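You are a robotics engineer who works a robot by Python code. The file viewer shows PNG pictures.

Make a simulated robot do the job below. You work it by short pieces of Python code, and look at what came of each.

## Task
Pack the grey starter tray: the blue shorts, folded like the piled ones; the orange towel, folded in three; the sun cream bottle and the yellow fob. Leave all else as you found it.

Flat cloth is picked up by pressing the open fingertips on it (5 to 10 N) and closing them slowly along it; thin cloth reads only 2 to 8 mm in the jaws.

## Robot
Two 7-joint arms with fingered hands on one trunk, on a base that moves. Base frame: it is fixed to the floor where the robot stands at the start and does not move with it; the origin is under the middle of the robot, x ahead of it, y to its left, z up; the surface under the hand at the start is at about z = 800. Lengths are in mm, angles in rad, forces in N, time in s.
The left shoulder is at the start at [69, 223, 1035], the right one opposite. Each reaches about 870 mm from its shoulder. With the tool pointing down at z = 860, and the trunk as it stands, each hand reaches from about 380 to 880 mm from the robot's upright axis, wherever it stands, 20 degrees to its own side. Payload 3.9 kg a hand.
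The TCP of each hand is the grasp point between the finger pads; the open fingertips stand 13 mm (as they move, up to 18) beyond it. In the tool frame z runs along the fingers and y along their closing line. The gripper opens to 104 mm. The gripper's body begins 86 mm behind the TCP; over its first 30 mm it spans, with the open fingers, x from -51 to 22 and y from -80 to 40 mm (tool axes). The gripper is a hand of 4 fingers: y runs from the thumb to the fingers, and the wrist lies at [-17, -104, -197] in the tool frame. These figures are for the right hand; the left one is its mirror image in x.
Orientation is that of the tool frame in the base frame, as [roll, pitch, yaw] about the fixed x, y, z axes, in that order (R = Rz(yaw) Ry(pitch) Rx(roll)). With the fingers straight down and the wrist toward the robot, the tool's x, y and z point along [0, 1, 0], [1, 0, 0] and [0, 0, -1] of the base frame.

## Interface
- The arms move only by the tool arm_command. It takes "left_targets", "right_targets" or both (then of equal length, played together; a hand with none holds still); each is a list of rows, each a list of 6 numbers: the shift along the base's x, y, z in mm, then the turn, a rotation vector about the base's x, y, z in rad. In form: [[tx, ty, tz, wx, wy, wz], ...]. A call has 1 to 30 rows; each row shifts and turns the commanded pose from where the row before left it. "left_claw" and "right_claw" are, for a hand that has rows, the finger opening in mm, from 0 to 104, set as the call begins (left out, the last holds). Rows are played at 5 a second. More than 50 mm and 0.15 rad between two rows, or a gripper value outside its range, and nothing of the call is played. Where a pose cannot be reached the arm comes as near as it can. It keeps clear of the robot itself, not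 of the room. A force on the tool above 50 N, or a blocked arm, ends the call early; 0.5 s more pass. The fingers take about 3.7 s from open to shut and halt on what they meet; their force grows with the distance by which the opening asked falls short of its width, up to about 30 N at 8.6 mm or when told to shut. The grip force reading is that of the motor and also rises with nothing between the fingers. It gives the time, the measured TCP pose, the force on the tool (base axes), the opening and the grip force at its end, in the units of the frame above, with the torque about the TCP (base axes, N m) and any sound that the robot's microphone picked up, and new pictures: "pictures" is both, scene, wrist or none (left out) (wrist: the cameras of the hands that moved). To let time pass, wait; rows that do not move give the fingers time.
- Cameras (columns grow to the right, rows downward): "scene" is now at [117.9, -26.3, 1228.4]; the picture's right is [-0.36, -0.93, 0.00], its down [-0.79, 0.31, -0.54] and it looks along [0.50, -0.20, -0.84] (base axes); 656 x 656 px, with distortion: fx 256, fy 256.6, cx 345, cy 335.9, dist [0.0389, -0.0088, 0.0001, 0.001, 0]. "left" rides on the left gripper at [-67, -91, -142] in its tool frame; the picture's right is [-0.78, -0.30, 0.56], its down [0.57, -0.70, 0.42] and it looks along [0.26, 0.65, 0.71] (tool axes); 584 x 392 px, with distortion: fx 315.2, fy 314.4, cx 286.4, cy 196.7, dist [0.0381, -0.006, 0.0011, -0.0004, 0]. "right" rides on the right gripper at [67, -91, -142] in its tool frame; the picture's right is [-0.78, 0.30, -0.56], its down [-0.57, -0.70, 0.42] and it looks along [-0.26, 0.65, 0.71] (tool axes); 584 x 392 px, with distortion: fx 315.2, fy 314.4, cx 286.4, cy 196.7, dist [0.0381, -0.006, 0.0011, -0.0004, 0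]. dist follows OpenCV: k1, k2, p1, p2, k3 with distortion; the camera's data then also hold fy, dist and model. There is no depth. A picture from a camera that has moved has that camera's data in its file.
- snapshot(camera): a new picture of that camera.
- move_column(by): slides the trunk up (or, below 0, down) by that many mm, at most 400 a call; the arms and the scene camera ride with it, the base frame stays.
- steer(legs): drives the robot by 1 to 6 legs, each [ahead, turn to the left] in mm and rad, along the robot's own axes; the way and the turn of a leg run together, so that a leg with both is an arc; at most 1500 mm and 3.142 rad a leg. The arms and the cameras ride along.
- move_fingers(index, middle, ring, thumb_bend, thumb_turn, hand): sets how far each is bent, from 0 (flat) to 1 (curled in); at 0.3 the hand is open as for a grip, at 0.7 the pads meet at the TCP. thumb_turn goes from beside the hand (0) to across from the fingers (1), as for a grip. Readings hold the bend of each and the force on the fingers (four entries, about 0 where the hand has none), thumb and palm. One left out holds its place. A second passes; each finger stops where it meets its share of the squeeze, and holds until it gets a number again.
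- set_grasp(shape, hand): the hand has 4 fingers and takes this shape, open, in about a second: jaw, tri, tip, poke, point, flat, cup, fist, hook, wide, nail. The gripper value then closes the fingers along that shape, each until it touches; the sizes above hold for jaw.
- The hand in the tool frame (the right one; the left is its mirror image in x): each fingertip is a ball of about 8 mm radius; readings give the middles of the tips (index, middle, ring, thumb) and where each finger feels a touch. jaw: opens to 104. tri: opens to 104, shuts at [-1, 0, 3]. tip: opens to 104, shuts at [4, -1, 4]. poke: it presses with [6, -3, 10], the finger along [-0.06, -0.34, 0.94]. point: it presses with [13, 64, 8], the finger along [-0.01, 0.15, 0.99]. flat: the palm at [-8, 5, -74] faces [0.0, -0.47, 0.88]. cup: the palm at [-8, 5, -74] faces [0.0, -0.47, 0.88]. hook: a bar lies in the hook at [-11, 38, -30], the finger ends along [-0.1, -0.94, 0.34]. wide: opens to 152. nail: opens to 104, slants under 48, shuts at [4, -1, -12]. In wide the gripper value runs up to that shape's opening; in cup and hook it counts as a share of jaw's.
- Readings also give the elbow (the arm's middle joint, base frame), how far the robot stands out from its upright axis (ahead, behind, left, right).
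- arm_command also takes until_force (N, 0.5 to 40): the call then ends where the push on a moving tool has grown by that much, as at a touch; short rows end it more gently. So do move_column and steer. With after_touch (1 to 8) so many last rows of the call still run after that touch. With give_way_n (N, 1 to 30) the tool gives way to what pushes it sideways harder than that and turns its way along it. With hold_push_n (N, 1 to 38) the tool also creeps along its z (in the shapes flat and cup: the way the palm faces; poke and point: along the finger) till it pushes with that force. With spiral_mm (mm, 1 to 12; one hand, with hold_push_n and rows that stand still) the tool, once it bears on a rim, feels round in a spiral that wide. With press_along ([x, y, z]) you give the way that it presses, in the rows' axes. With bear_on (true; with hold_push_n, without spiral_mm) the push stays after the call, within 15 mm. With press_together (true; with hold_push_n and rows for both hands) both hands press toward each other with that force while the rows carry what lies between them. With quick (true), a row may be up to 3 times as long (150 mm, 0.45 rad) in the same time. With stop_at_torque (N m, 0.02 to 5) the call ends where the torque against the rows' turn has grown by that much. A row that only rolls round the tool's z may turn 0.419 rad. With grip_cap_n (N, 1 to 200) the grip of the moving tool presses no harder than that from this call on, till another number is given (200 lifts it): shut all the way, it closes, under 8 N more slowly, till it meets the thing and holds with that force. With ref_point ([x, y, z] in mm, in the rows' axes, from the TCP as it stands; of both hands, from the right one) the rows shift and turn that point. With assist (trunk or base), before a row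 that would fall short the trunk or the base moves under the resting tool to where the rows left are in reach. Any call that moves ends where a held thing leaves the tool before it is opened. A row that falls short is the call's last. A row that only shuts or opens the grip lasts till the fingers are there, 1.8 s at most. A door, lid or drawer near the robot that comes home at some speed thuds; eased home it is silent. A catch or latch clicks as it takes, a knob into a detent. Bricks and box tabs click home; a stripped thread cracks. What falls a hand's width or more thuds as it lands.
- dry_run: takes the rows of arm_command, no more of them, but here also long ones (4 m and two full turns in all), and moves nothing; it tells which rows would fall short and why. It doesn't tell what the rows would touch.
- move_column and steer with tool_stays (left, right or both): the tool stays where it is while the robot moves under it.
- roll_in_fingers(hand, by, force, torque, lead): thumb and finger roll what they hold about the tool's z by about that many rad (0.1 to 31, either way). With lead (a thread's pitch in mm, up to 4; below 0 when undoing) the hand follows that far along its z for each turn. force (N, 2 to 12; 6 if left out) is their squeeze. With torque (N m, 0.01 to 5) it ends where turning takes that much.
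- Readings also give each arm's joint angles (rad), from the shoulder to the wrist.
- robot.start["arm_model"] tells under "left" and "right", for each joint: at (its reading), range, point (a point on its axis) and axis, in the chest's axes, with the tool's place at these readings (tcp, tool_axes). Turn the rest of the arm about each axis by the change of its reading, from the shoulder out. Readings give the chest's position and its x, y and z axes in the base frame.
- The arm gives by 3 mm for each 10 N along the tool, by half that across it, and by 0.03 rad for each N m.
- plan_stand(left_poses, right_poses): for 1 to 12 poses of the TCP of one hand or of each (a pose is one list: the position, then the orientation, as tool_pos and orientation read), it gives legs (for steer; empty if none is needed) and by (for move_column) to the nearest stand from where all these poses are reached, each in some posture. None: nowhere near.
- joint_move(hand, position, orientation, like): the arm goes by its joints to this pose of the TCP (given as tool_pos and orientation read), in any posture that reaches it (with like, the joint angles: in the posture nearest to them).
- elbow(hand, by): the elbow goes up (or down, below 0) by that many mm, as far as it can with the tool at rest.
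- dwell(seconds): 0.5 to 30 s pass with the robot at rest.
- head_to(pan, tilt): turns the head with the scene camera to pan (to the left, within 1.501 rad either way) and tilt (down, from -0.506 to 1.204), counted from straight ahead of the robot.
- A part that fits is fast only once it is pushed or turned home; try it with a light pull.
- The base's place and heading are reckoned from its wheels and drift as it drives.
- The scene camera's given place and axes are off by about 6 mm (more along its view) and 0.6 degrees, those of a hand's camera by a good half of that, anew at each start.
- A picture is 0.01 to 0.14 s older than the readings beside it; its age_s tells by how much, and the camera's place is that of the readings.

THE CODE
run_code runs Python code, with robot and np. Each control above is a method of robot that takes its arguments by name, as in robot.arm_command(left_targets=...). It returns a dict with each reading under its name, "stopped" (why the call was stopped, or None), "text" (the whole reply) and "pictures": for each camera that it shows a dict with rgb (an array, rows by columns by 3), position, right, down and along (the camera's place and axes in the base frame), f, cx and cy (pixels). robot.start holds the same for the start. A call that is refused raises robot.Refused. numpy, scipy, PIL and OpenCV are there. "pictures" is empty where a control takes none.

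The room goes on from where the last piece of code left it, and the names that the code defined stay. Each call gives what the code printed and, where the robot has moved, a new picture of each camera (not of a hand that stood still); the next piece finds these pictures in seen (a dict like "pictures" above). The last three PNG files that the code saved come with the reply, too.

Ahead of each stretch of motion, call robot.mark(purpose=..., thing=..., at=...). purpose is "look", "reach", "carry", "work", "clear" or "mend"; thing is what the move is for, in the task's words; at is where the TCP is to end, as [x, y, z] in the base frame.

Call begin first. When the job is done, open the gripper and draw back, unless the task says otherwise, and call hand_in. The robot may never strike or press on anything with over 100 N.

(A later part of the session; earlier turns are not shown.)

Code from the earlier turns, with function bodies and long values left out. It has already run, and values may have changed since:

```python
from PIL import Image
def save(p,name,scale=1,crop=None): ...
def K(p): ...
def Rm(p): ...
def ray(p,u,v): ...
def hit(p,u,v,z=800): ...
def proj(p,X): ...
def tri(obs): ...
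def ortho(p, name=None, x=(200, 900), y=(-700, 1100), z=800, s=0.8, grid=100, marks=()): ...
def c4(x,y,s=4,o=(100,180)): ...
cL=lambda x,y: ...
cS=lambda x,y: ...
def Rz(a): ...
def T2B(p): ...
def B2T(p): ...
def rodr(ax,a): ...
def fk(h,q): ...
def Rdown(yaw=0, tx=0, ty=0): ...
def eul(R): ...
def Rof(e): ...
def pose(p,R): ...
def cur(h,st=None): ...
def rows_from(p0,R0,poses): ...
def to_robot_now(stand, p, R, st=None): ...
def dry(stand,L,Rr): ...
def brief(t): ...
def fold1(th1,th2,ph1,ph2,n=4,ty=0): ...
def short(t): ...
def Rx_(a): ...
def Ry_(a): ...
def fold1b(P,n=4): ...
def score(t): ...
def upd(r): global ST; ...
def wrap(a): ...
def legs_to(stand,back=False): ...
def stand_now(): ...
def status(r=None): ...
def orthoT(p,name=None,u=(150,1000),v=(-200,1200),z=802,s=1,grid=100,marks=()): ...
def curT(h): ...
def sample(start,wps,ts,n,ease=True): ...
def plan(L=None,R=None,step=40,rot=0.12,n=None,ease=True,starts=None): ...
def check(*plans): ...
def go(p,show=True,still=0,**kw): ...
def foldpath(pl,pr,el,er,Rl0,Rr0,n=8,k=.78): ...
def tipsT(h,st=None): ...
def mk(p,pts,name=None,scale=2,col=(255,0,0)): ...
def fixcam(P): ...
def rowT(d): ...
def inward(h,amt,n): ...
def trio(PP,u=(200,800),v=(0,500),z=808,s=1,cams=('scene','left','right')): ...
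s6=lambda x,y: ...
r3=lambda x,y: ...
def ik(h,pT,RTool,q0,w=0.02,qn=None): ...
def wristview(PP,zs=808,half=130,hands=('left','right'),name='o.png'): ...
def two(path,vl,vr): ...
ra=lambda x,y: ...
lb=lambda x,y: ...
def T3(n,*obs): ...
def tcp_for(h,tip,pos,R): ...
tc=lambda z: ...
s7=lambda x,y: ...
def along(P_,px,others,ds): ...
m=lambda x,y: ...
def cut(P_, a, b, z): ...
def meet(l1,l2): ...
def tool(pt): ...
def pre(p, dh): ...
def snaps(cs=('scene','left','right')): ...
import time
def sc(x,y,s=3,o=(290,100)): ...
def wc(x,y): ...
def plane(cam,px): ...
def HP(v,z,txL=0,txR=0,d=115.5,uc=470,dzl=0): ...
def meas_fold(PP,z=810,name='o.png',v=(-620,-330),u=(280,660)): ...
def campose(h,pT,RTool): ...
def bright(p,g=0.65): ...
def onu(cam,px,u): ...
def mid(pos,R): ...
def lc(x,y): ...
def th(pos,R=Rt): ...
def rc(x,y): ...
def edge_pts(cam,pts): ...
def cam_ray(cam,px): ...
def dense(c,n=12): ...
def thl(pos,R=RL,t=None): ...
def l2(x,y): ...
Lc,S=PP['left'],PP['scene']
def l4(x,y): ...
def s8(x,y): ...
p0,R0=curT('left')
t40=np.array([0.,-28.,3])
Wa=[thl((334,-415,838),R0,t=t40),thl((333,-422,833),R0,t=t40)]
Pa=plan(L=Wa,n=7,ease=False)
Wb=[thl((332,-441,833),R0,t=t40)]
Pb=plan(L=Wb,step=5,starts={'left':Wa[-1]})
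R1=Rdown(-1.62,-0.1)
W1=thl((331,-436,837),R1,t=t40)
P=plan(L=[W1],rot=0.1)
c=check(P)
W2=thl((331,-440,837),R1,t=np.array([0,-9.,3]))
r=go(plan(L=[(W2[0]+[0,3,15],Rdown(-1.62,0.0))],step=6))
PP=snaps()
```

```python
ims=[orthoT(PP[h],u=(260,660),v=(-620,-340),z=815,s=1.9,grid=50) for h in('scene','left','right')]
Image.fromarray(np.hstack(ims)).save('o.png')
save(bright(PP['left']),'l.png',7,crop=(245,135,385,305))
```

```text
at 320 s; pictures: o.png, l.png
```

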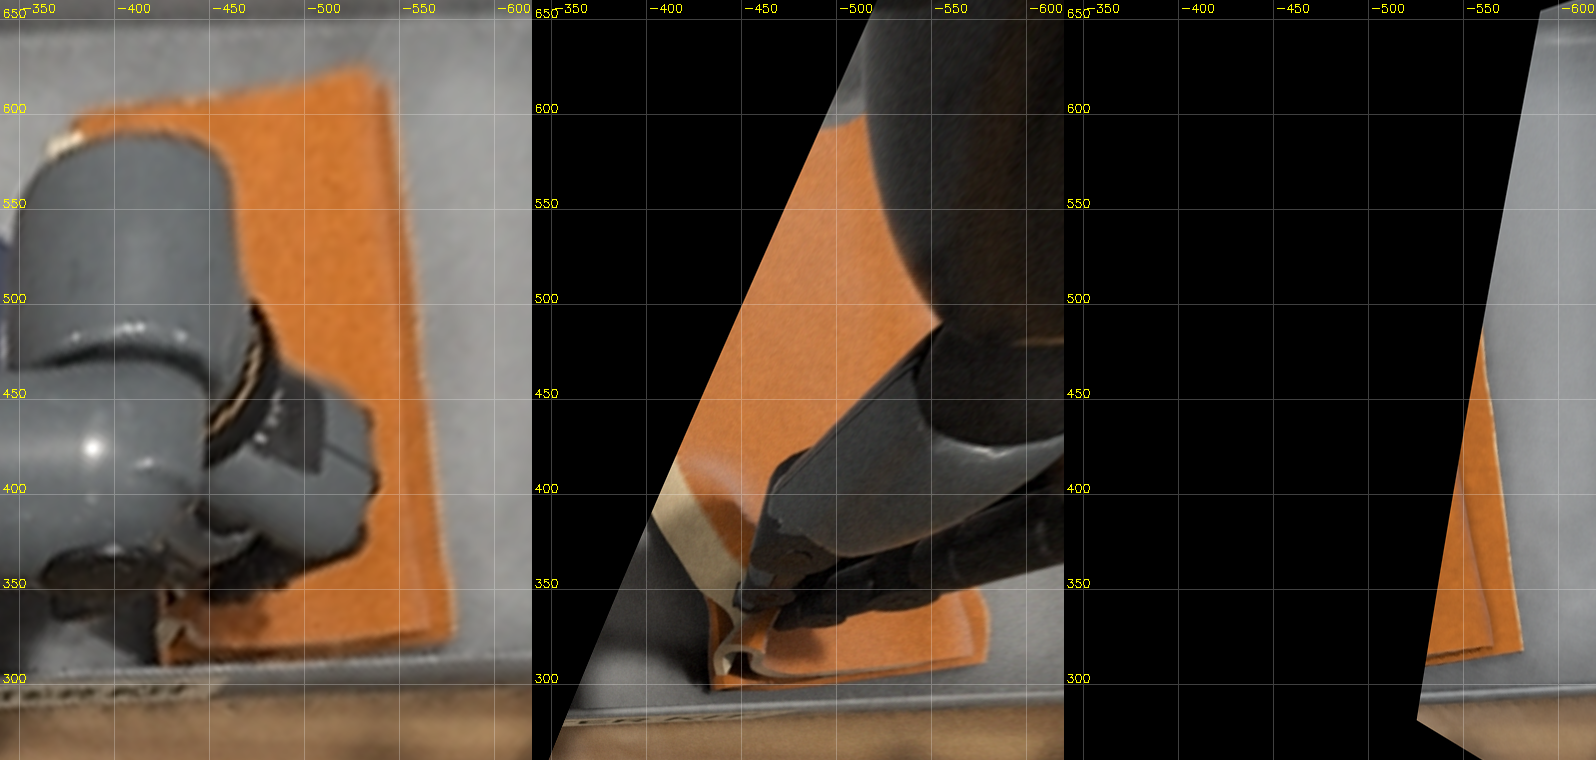

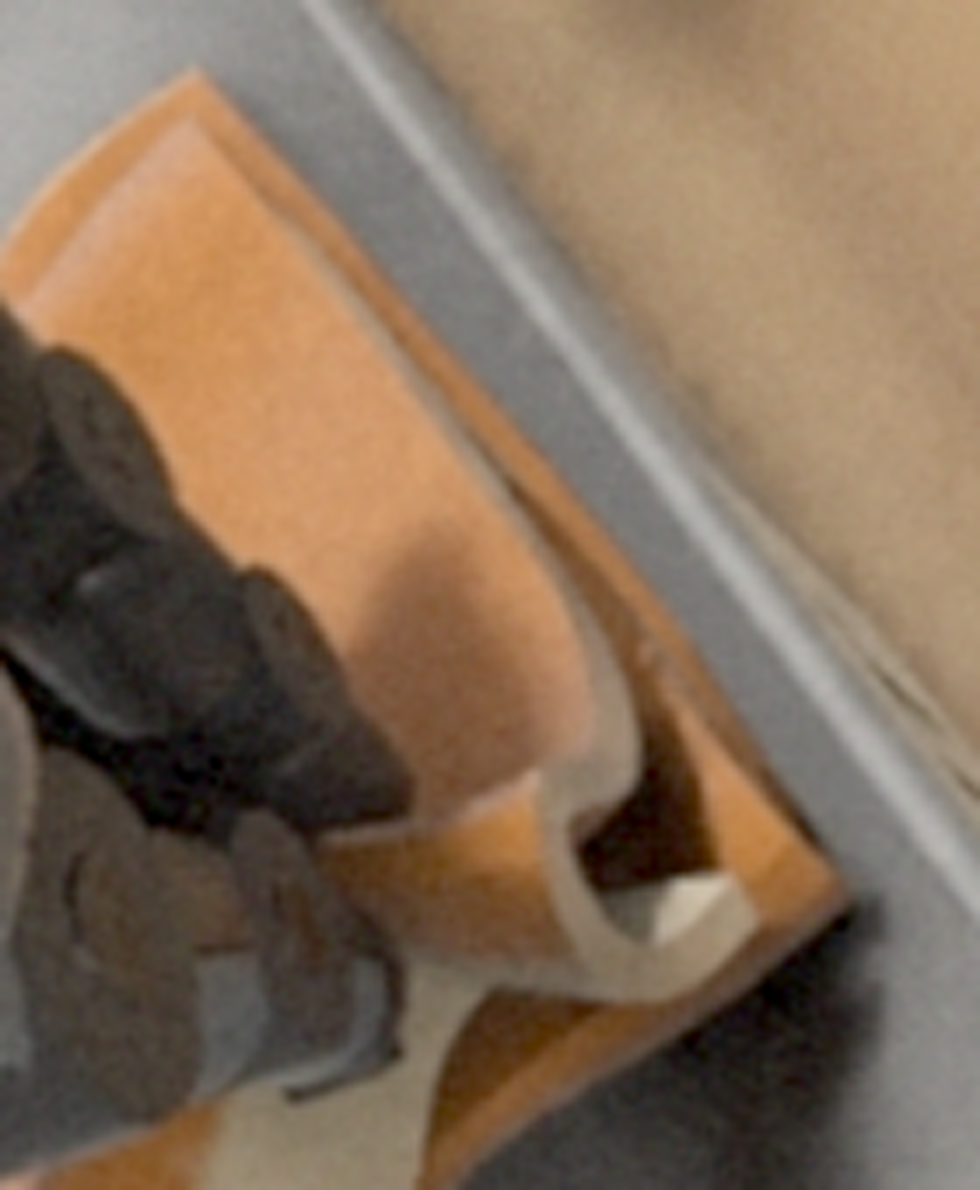

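```python
W=[((331,-442,853),Rdown(-1.55,0.35)),((331,-436,839),Rdown(-1.5,0.5))]
P=plan(L=W,step=6,rot=0.09);c=check(P);print(c);assert 'every' in c[2]
r=go(P,still=1)
PP=snaps();print(tipsT('left'))
save(bright(PP['left']),'l.png',6,crop=(220,190,380,350))
ims=[orthoT(PP[h],u=(260,460),v=(-620,-370),z=815,s=2.1,grid=50) for h in('scene','left','right')]
Image.fromarray(np.hstack(ims)).save('o.png')
```

```text
(7, 1, 'every row is in reach')
t 322.0 stopped None stand (np.float64(-6.5), np.float64(-148.8), -0.678) chest z 1279.0
  left T [ 330.4 -435.5  839.5] F [0.1, -0.8, 0.1] open 0.0 grip 30.3 ff [0.0, 0.1, 0.0, 0.1, 0.0, 0.0] q [0.419, 0.199, -0.857, 1.665, 0.424, -1.609, 0.185]
  right T [ 278.  -654.4  999.3] F [0.1, -0.4, -0.1] open 82.7 grip 0.0 ff [0.1, 0.0, 0.0, 0.1, 0.0, 0.0] q [1.595, 1.393, -2.033, 2.258, 0.623, -0.962, 1.827]
  # left joints allow a turn about the tool's z of: [1.745, -1.222]
[[ 323.1 -437.7  833.5]
 [ 341.5 -435.5  833.7]
 [ 359.8 -433.2  839.1]
 [ 330.1 -424.3  840.3]]
at 322 s; pictures: scene, left, l.png, o.png
```

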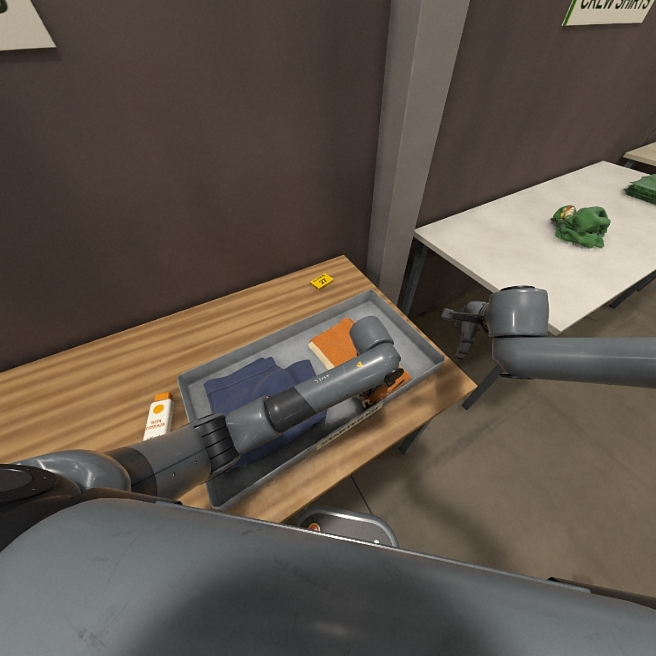

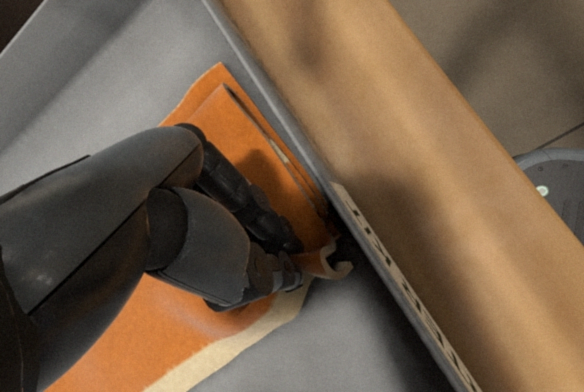

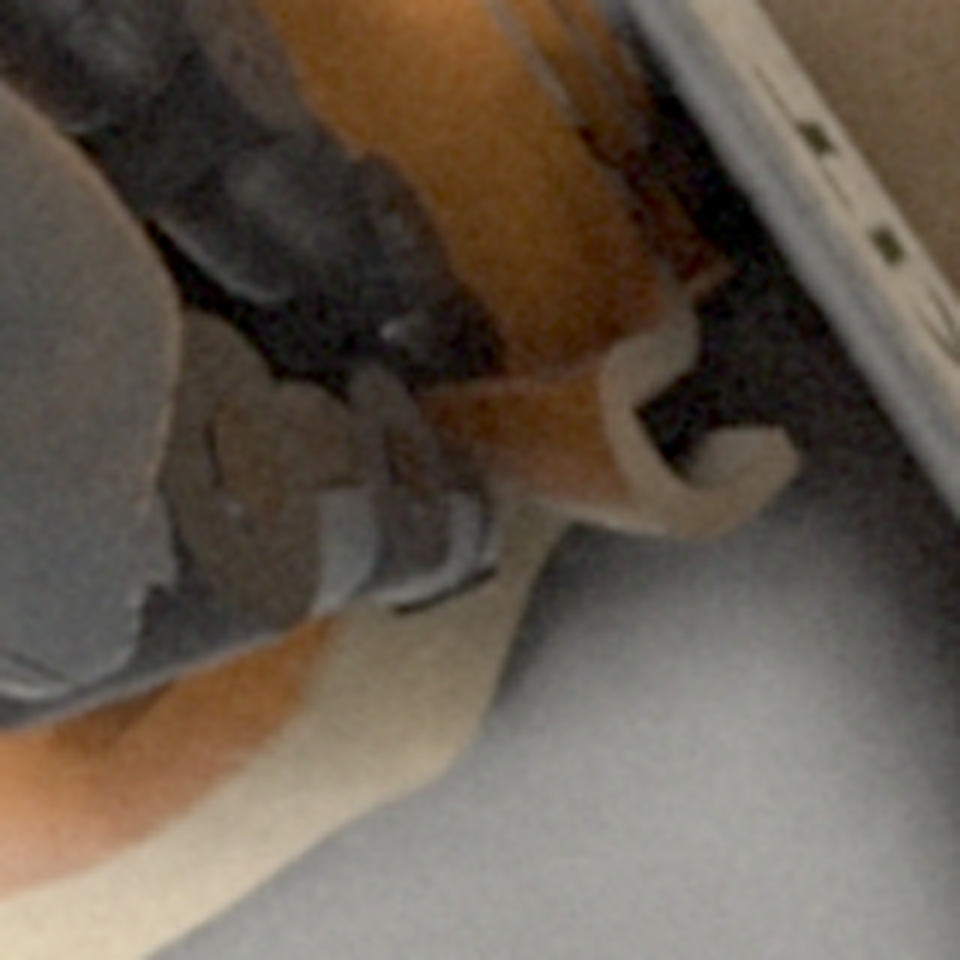

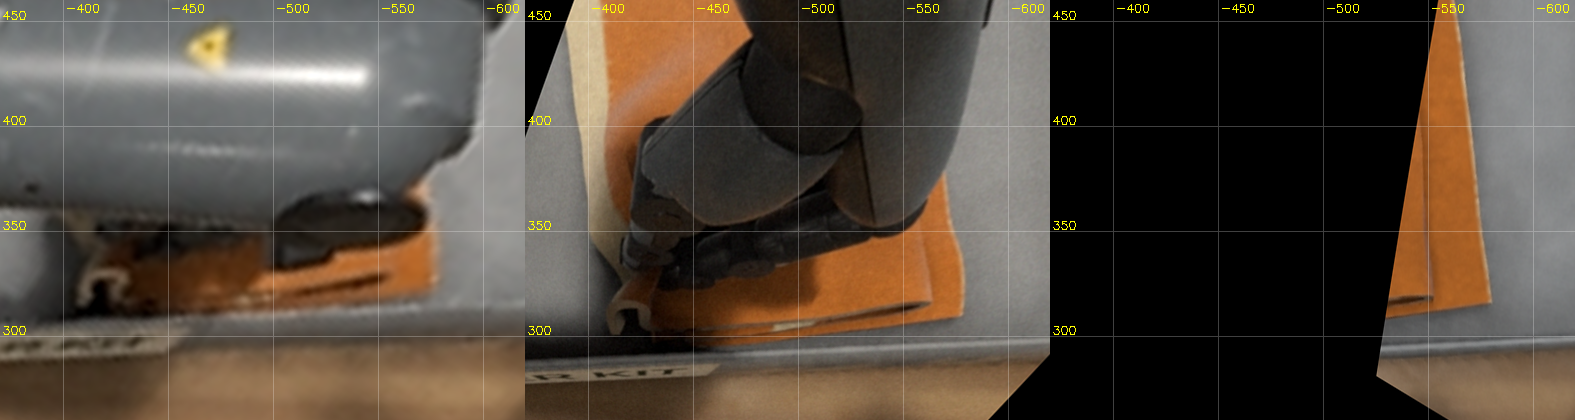

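```python
save(bright(PP['left']),'l.png',4.5,crop=(170,45,385,300))
save(bright(PP['scene'],0.8),'s.png',9,crop=(300,310,430,420))
save(bright(PP['right'],0.8),'r.png',4,crop=(0,130,200,392))
```

```text
at 322 s; pictures: l.png, s.png, r.png
```

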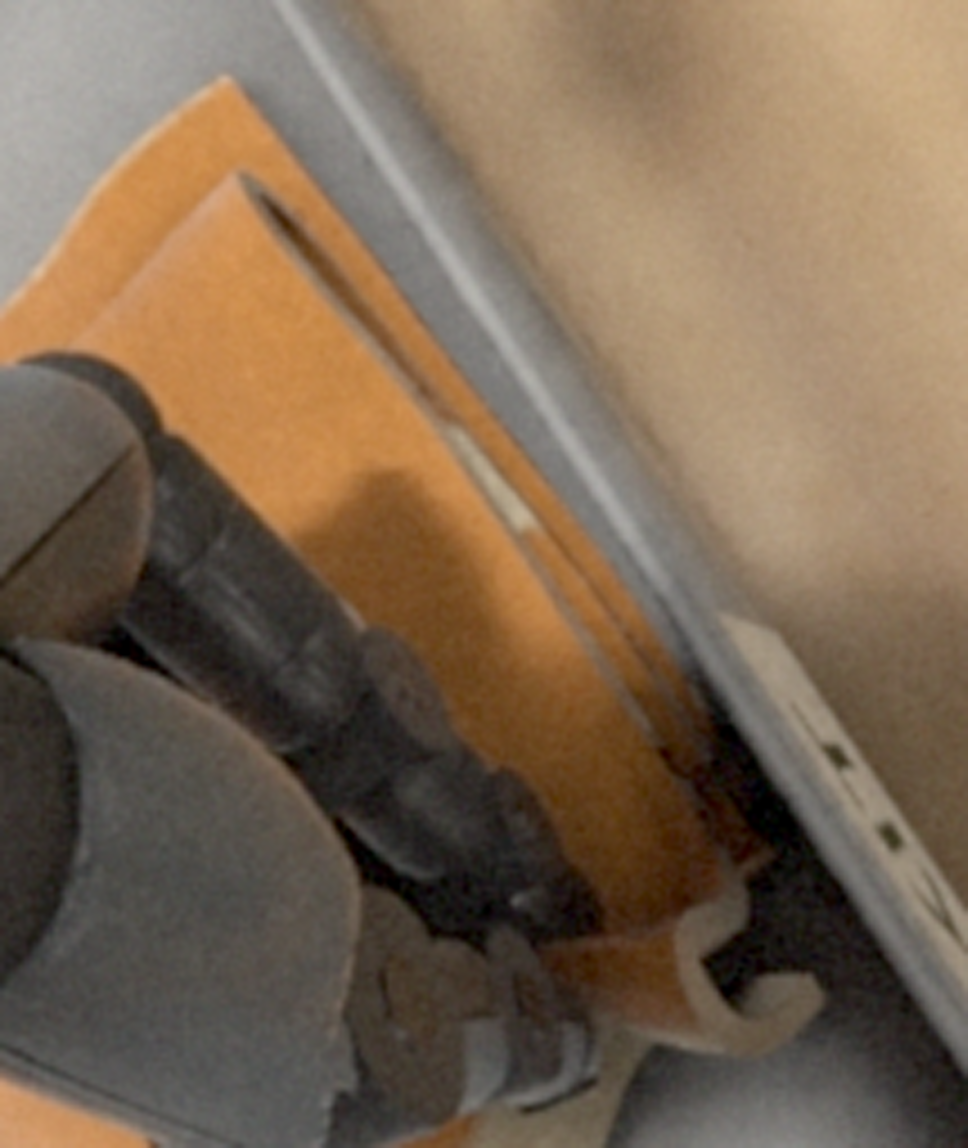

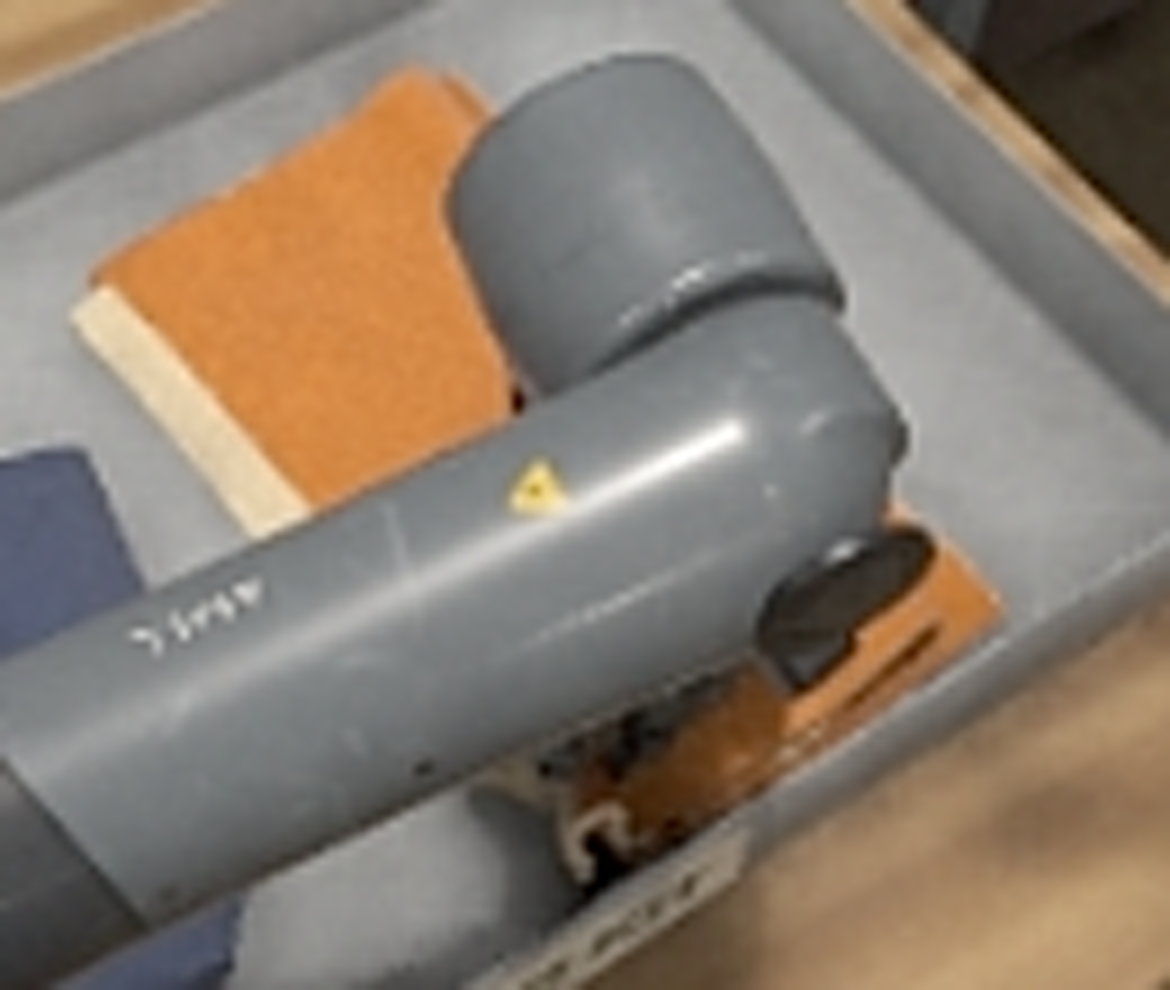

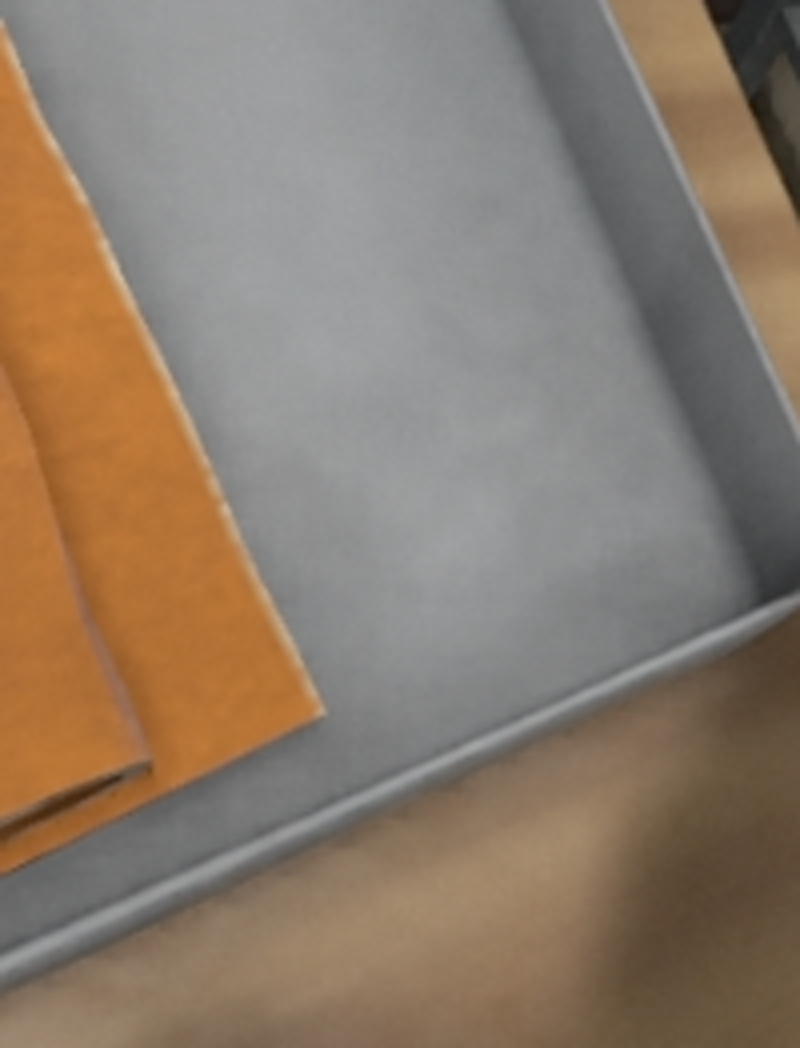

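```python
W=[((328,-461,839),Rdown(-1.48,0.55))]
P=plan(L=W,step=5);c=check(P);print(c);assert 'every' in c[2]
r=go(P,still=1)
PP=snaps();print(tipsT('left'))
save(bright(PP['left']),'l.png',3.5,crop=(150,45,400,350))
ims=[orthoT(PP[h],u=(260,460),v=(-620,-370),z=815,s=2.1,grid=50) for h in('scene','left','right')]
Image.fromarray(np.hstack(ims)).save('o.png')
```

```text
(6, 1, 'every row is in reach')
t 323.8 stopped None stand (np.float64(-6.5), np.float64(-148.8), -0.678) chest z 1279.5
  left T [ 328.4 -461.   838.3] F [0.2, -0.5, 0.0] open 0.0 grip 30.0 ff [0.1, 0.0, 0.0, 0.0, 0.1, 0.1] q [0.6, 0.213, -0.969, 1.536, 0.586, -1.574, 0.309]
  right T [ 278.  -654.5  999.3] F [0.3, -0.4, 0.0] open 82.7 grip 0.1 ff [0.1, 0.0, 0.0, 0.1, 0.0, 0.1] q [1.595, 1.391, -2.033, 2.258, 0.621, -0.962, 1.829]
  # left joints allow a turn about the tool's z of: [1.396, -1.222]
[[ 321.2 -463.1  832.3]
 [ 339.5 -460.4  832.5]
 [ 357.8 -458.1  837.9]
 [ 327.9 -449.9  839.7]]
at 324 s; pictures: scene, left, l.png, o.png
```

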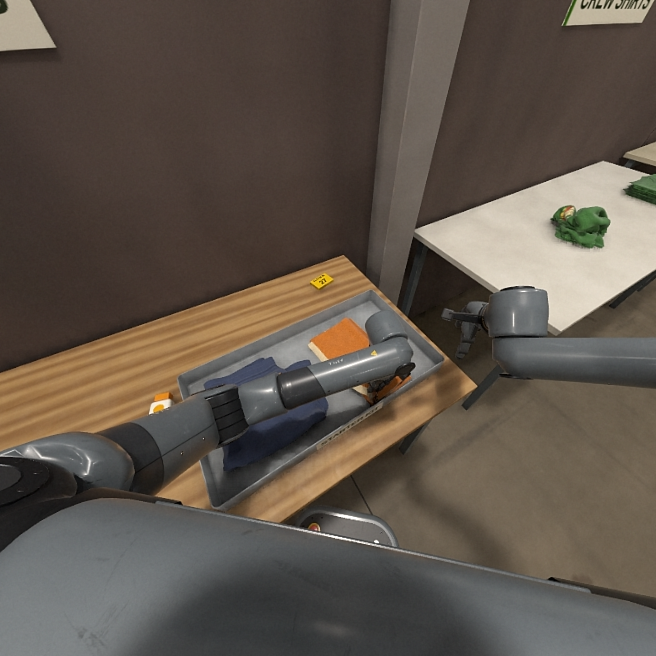

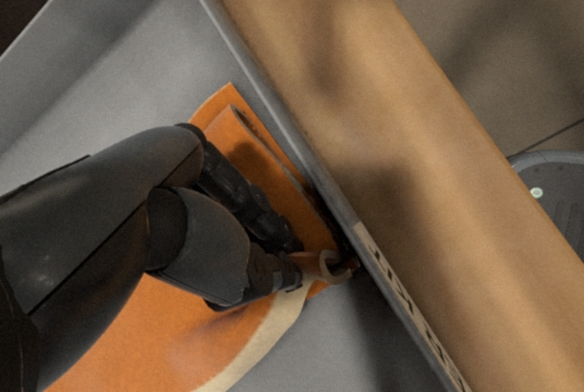

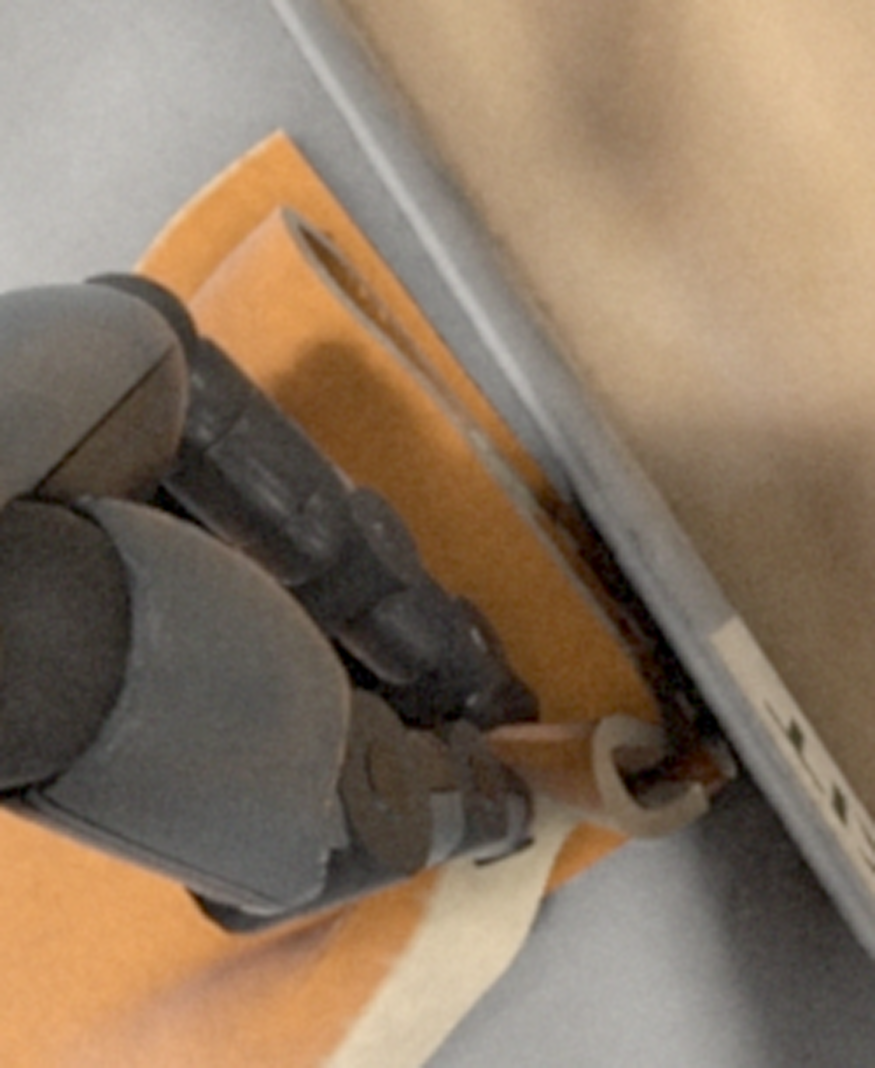

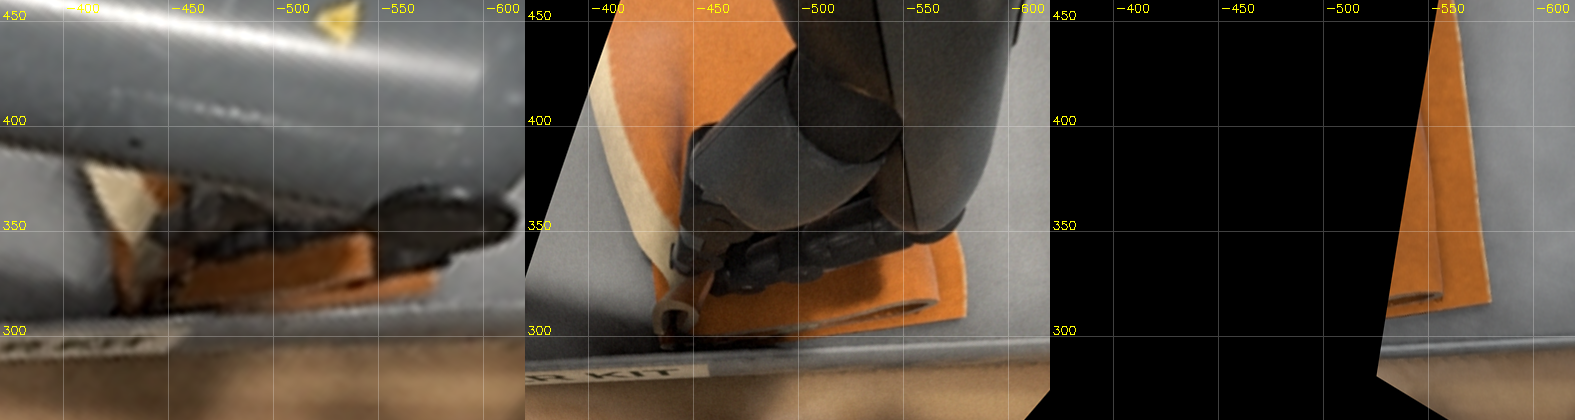

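```python
W=[((327,-487,838),Rdown(-1.47,0.58))]
P=plan(L=W,step=5);c=check(P);print(c);assert 'every' in c[2]
r=go(P,still=1)
PP=snaps();print(tipsT('left'))
save(bright(PP['left']),'l.png',3.3,crop=(150,65,420,370))
ims=[orthoT(PP[h],u=(260,460),v=(-620,-370),z=815,s=2.1,grid=50) for h in('scene','left','right')]
Image.fromarray(np.hstack(ims)).save('o.png')
```

```text
(6, 1, 'every row is in reach')
t 325.4 stopped None stand (np.float64(-6.5), np.float64(-148.8), -0.678) chest z 1279.2
  left T [ 326.8 -486.7  838.1] F [0.2, -0.6, -0.1] open 0.0 grip 29.2 ff [0.0, 0.0, 0.1, 0.1, 0.1, 0.1] q [0.712, 0.166, -1.018, 1.403, 0.661, -1.539, 0.349]
  right T [ 278.1 -654.4  999.3] F [0.1, -0.3, 0.0] open 82.7 grip 0.0 ff [0.0, 0.0, 0.0, 0.1, 0.0, 0.0] q [1.595, 1.391, -2.033, 2.258, 0.621, -0.962, 1.827]
  # left joints allow a turn about the tool's z of: [1.047, -1.222]
[[ 319.6 -488.8  832. ]
 [ 337.8 -485.8  832.3]
 [ 356.1 -483.4  837.8]
 [ 326.1 -475.7  839.8]]
at 326 s; pictures: scene, left, l.png, o.png
```

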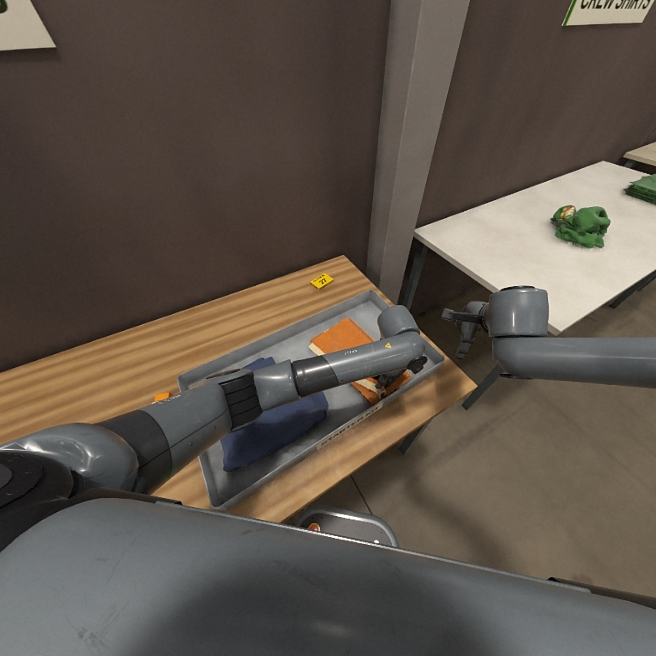

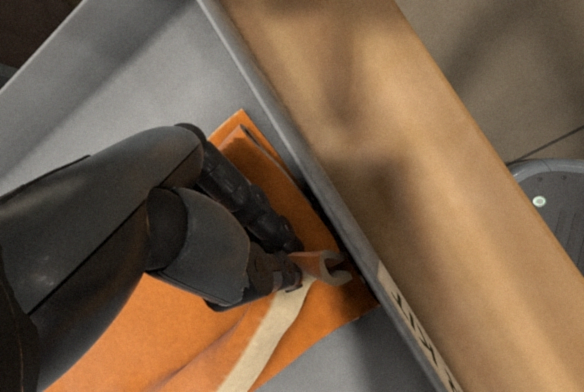

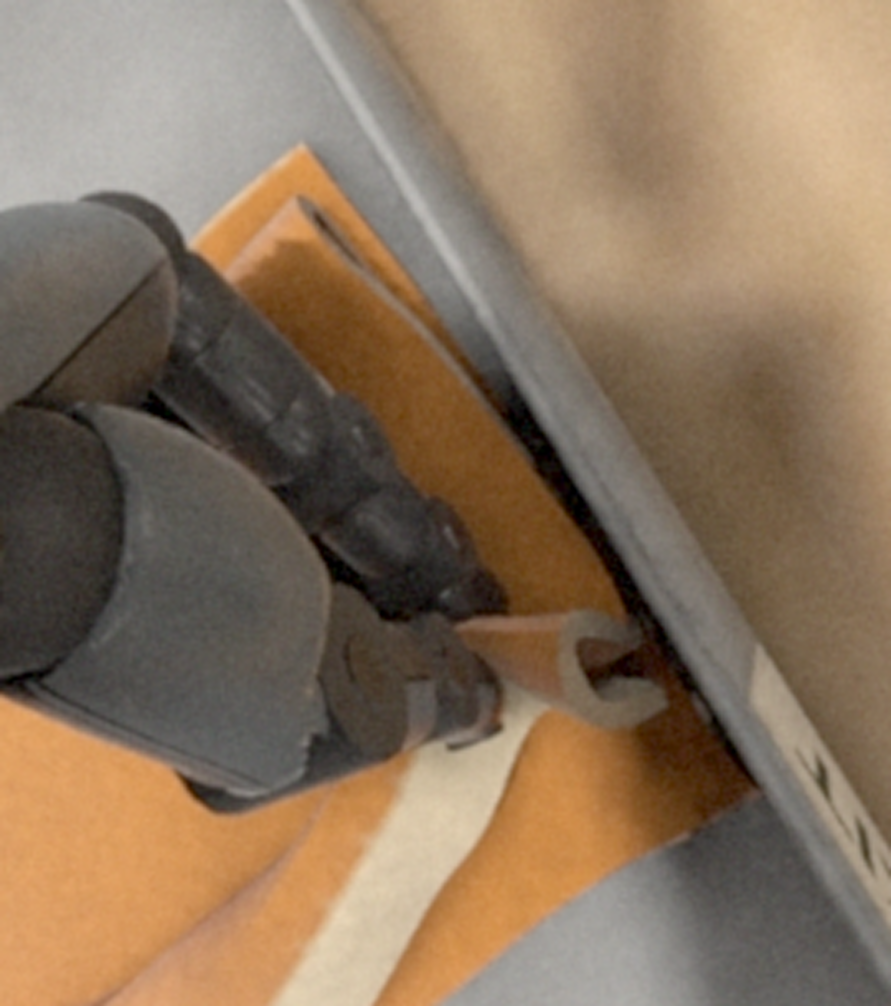

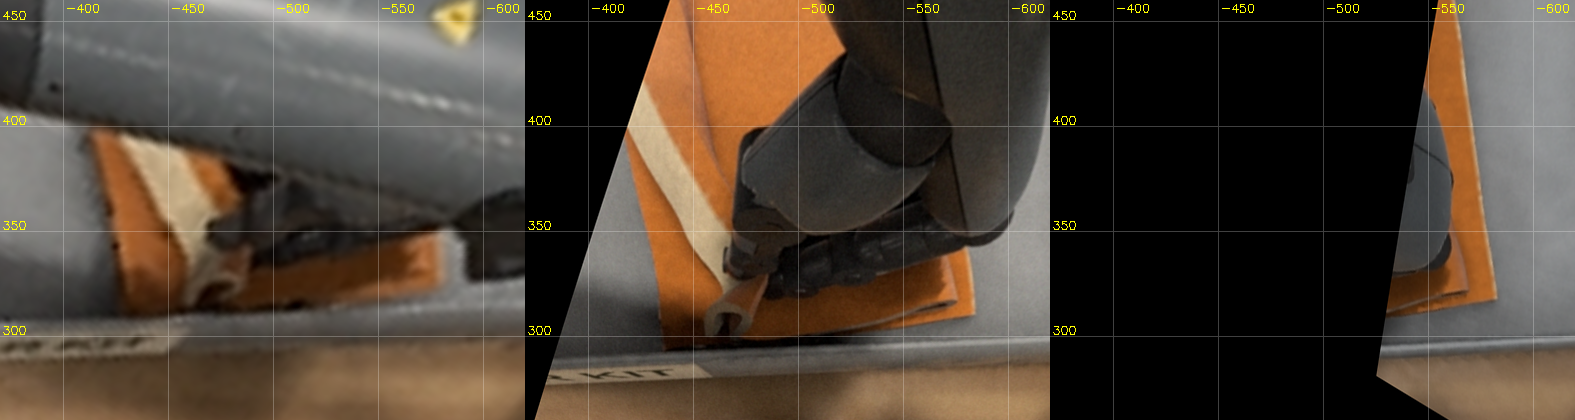

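```python
R2=Rdown(-1.45,0.0)
P=plan(L=[((326,-485,835),R2)],rot=0.1);c=check(P);print(c);assert 'every' in c[2]
r=go(P,show=False);print(r['stopped'],r['left_force'],tipsT('left'))
r=upd(robot.arm_command(left_targets=[rowT([0,0,-2.5])]*5,until_force=3));print(r['stopped'],r['left_force'],tipsT('left'))
yv=R2[:,1]
rows=[rowT(-yv*2.8)]*9+[[0.]*6]
r=upd(robot.arm_command(left_targets=rows,left_claw=50,hold_push_n=3));status(r)
PP=snaps();print(tipsT('left'))
save(bright(PP['left']),'l.png',3.5,crop=(180,120,440,380))
ims=[orthoT(PP[h],u=(260,460),v=(-620,-370),z=815,s=2.1,grid=50) for h in('scene','left','right')]
Image.fromarray(np.hstack(ims)).save('o.png')
```

```text
(6, 1, 'every row is in reach')
None [0.0, -0.2, 0.6] [[ 320.  -490.2  830. ]
 [ 337.8 -487.3  830.2]
 [ 355.7 -481.7  834.5]
 [ 325.7 -475.4  832.3]]
stopped in row 5 (left hand): the force on the tool changed by as much as was asked; the commanded pose now lies on the row's line, as far along as the tool got [0.6, -0.1, 2.3] [[ 319.5 -491.   825.6]
 [ 337.4 -488.1  825.8]
 [ 355.3 -482.6  830.1]
 [ 325.2 -476.3  827.9]]
t 331.1 stopped None stand (np.float64(-6.5), np.float64(-148.8), -0.678) chest z 1279.2
  left T [ 322.8 -460.   829.7] F [0.6, -0.5, 0.6] open 34.0 grip 1.1 ff [0.0, 0.0, 0.0, 0.1, 0.0, 0.0] q [0.297, 0.471, -1.018, 1.873, 0.244, -1.004, 0.422]
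  right T [ 278.  -654.6  999.3] F [0.2, -0.4, 0.1] open 82.7 grip 0.0 ff [0.1, 0.0, 0.0, 0.0, 0.0, 0.0] q [1.595, 1.393, -2.033, 2.258, 0.621, -0.962, 1.827]
  # left joints allow a turn about the tool's z of: [3.665, -1.222]
[[ 317.2 -488.1  826.2]
 [ 337.3 -488.6  825.4]
 [ 355.8 -478.8  829.2]
 [ 319.8 -438.8  827.5]]
at 331 s; pictures: scene, left, l.png, o.png
```

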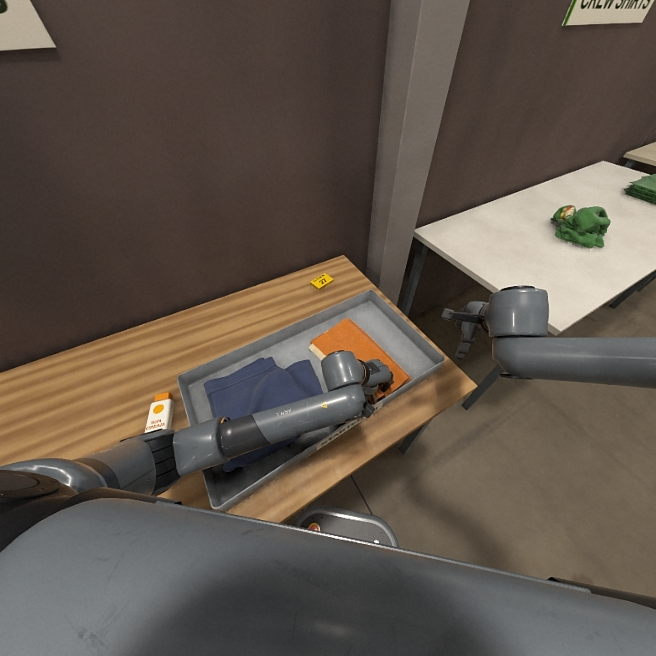

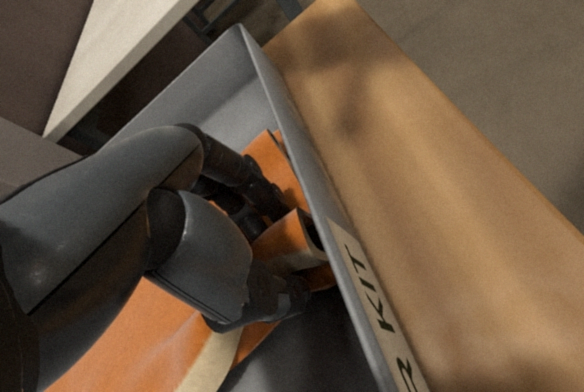

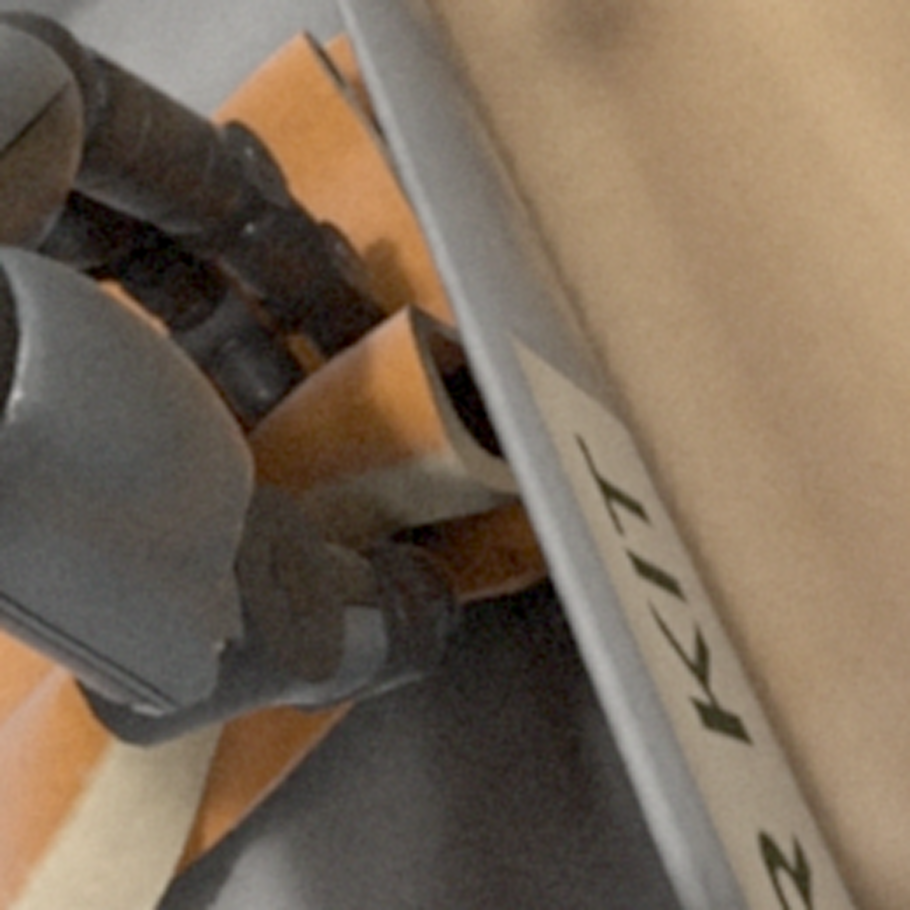

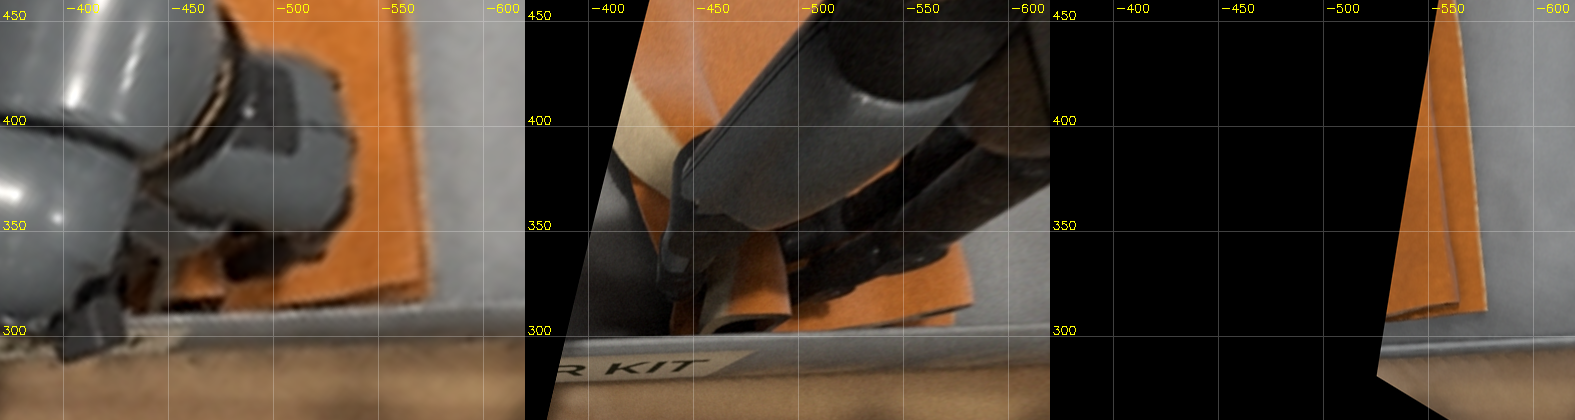

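```python
robot.mark(purpose='clear',thing='orange towel',at=T2B([450,-290,935]).tolist())
p0,R0=curT('left')
Pa=plan(L=[(p0+[2,0,30],R0)],n=3)
Pb=plan(L=[((350,-430,900),Rdown(-1.55,-0.05)),((450,-290,935),Rdown(-1.75,-0.15))],step=35,starts={'left':(p0+[2,0,30],R0)})
P={k:Pa[k]+Pb[k] for k in Pa};c=check(P);print(c);assert 'every' in c[2]
r=go(P,left_claw=50)
time.sleep(0.5)
PP=snaps()
save(bright(PP['left']),'l.png',4,crop=(230,60,480,300))
save(orthoT(PP['scene'],u=(260,680),v=(-690,-320),z=815,s=2.4,grid=50),'o.png')
```

```text
(10, 1, 'every row is in reach')
t 333.7 stopped None stand (np.float64(-6.5), np.float64(-148.8), -0.678) chest z 1279.2
  left T [ 449.7 -290.6  934.6] F [0.2, -0.1, 0.1] open 47.7 grip 0.1 ff [0.0, 0.0, 0.0, 0.0, 0.0, 0.1] q [0.08, 1.311, -0.524, 2.281, 1.34, -0.646, -0.36]
  right T [ 278.1 -654.6  999.2] F [0.2, -0.3, 0.0] open 82.7 grip 0.0 ff [0.0, 0.0, 0.0, 0.0, 0.0, 0.0] q [1.595, 1.393, -2.033, 2.258, 0.621, -0.962, 1.827]
  # left joints allow a turn about the tool's z of: [3.316, -2.443]
at 334 s; pictures: scene, left, l.png, o.png
```

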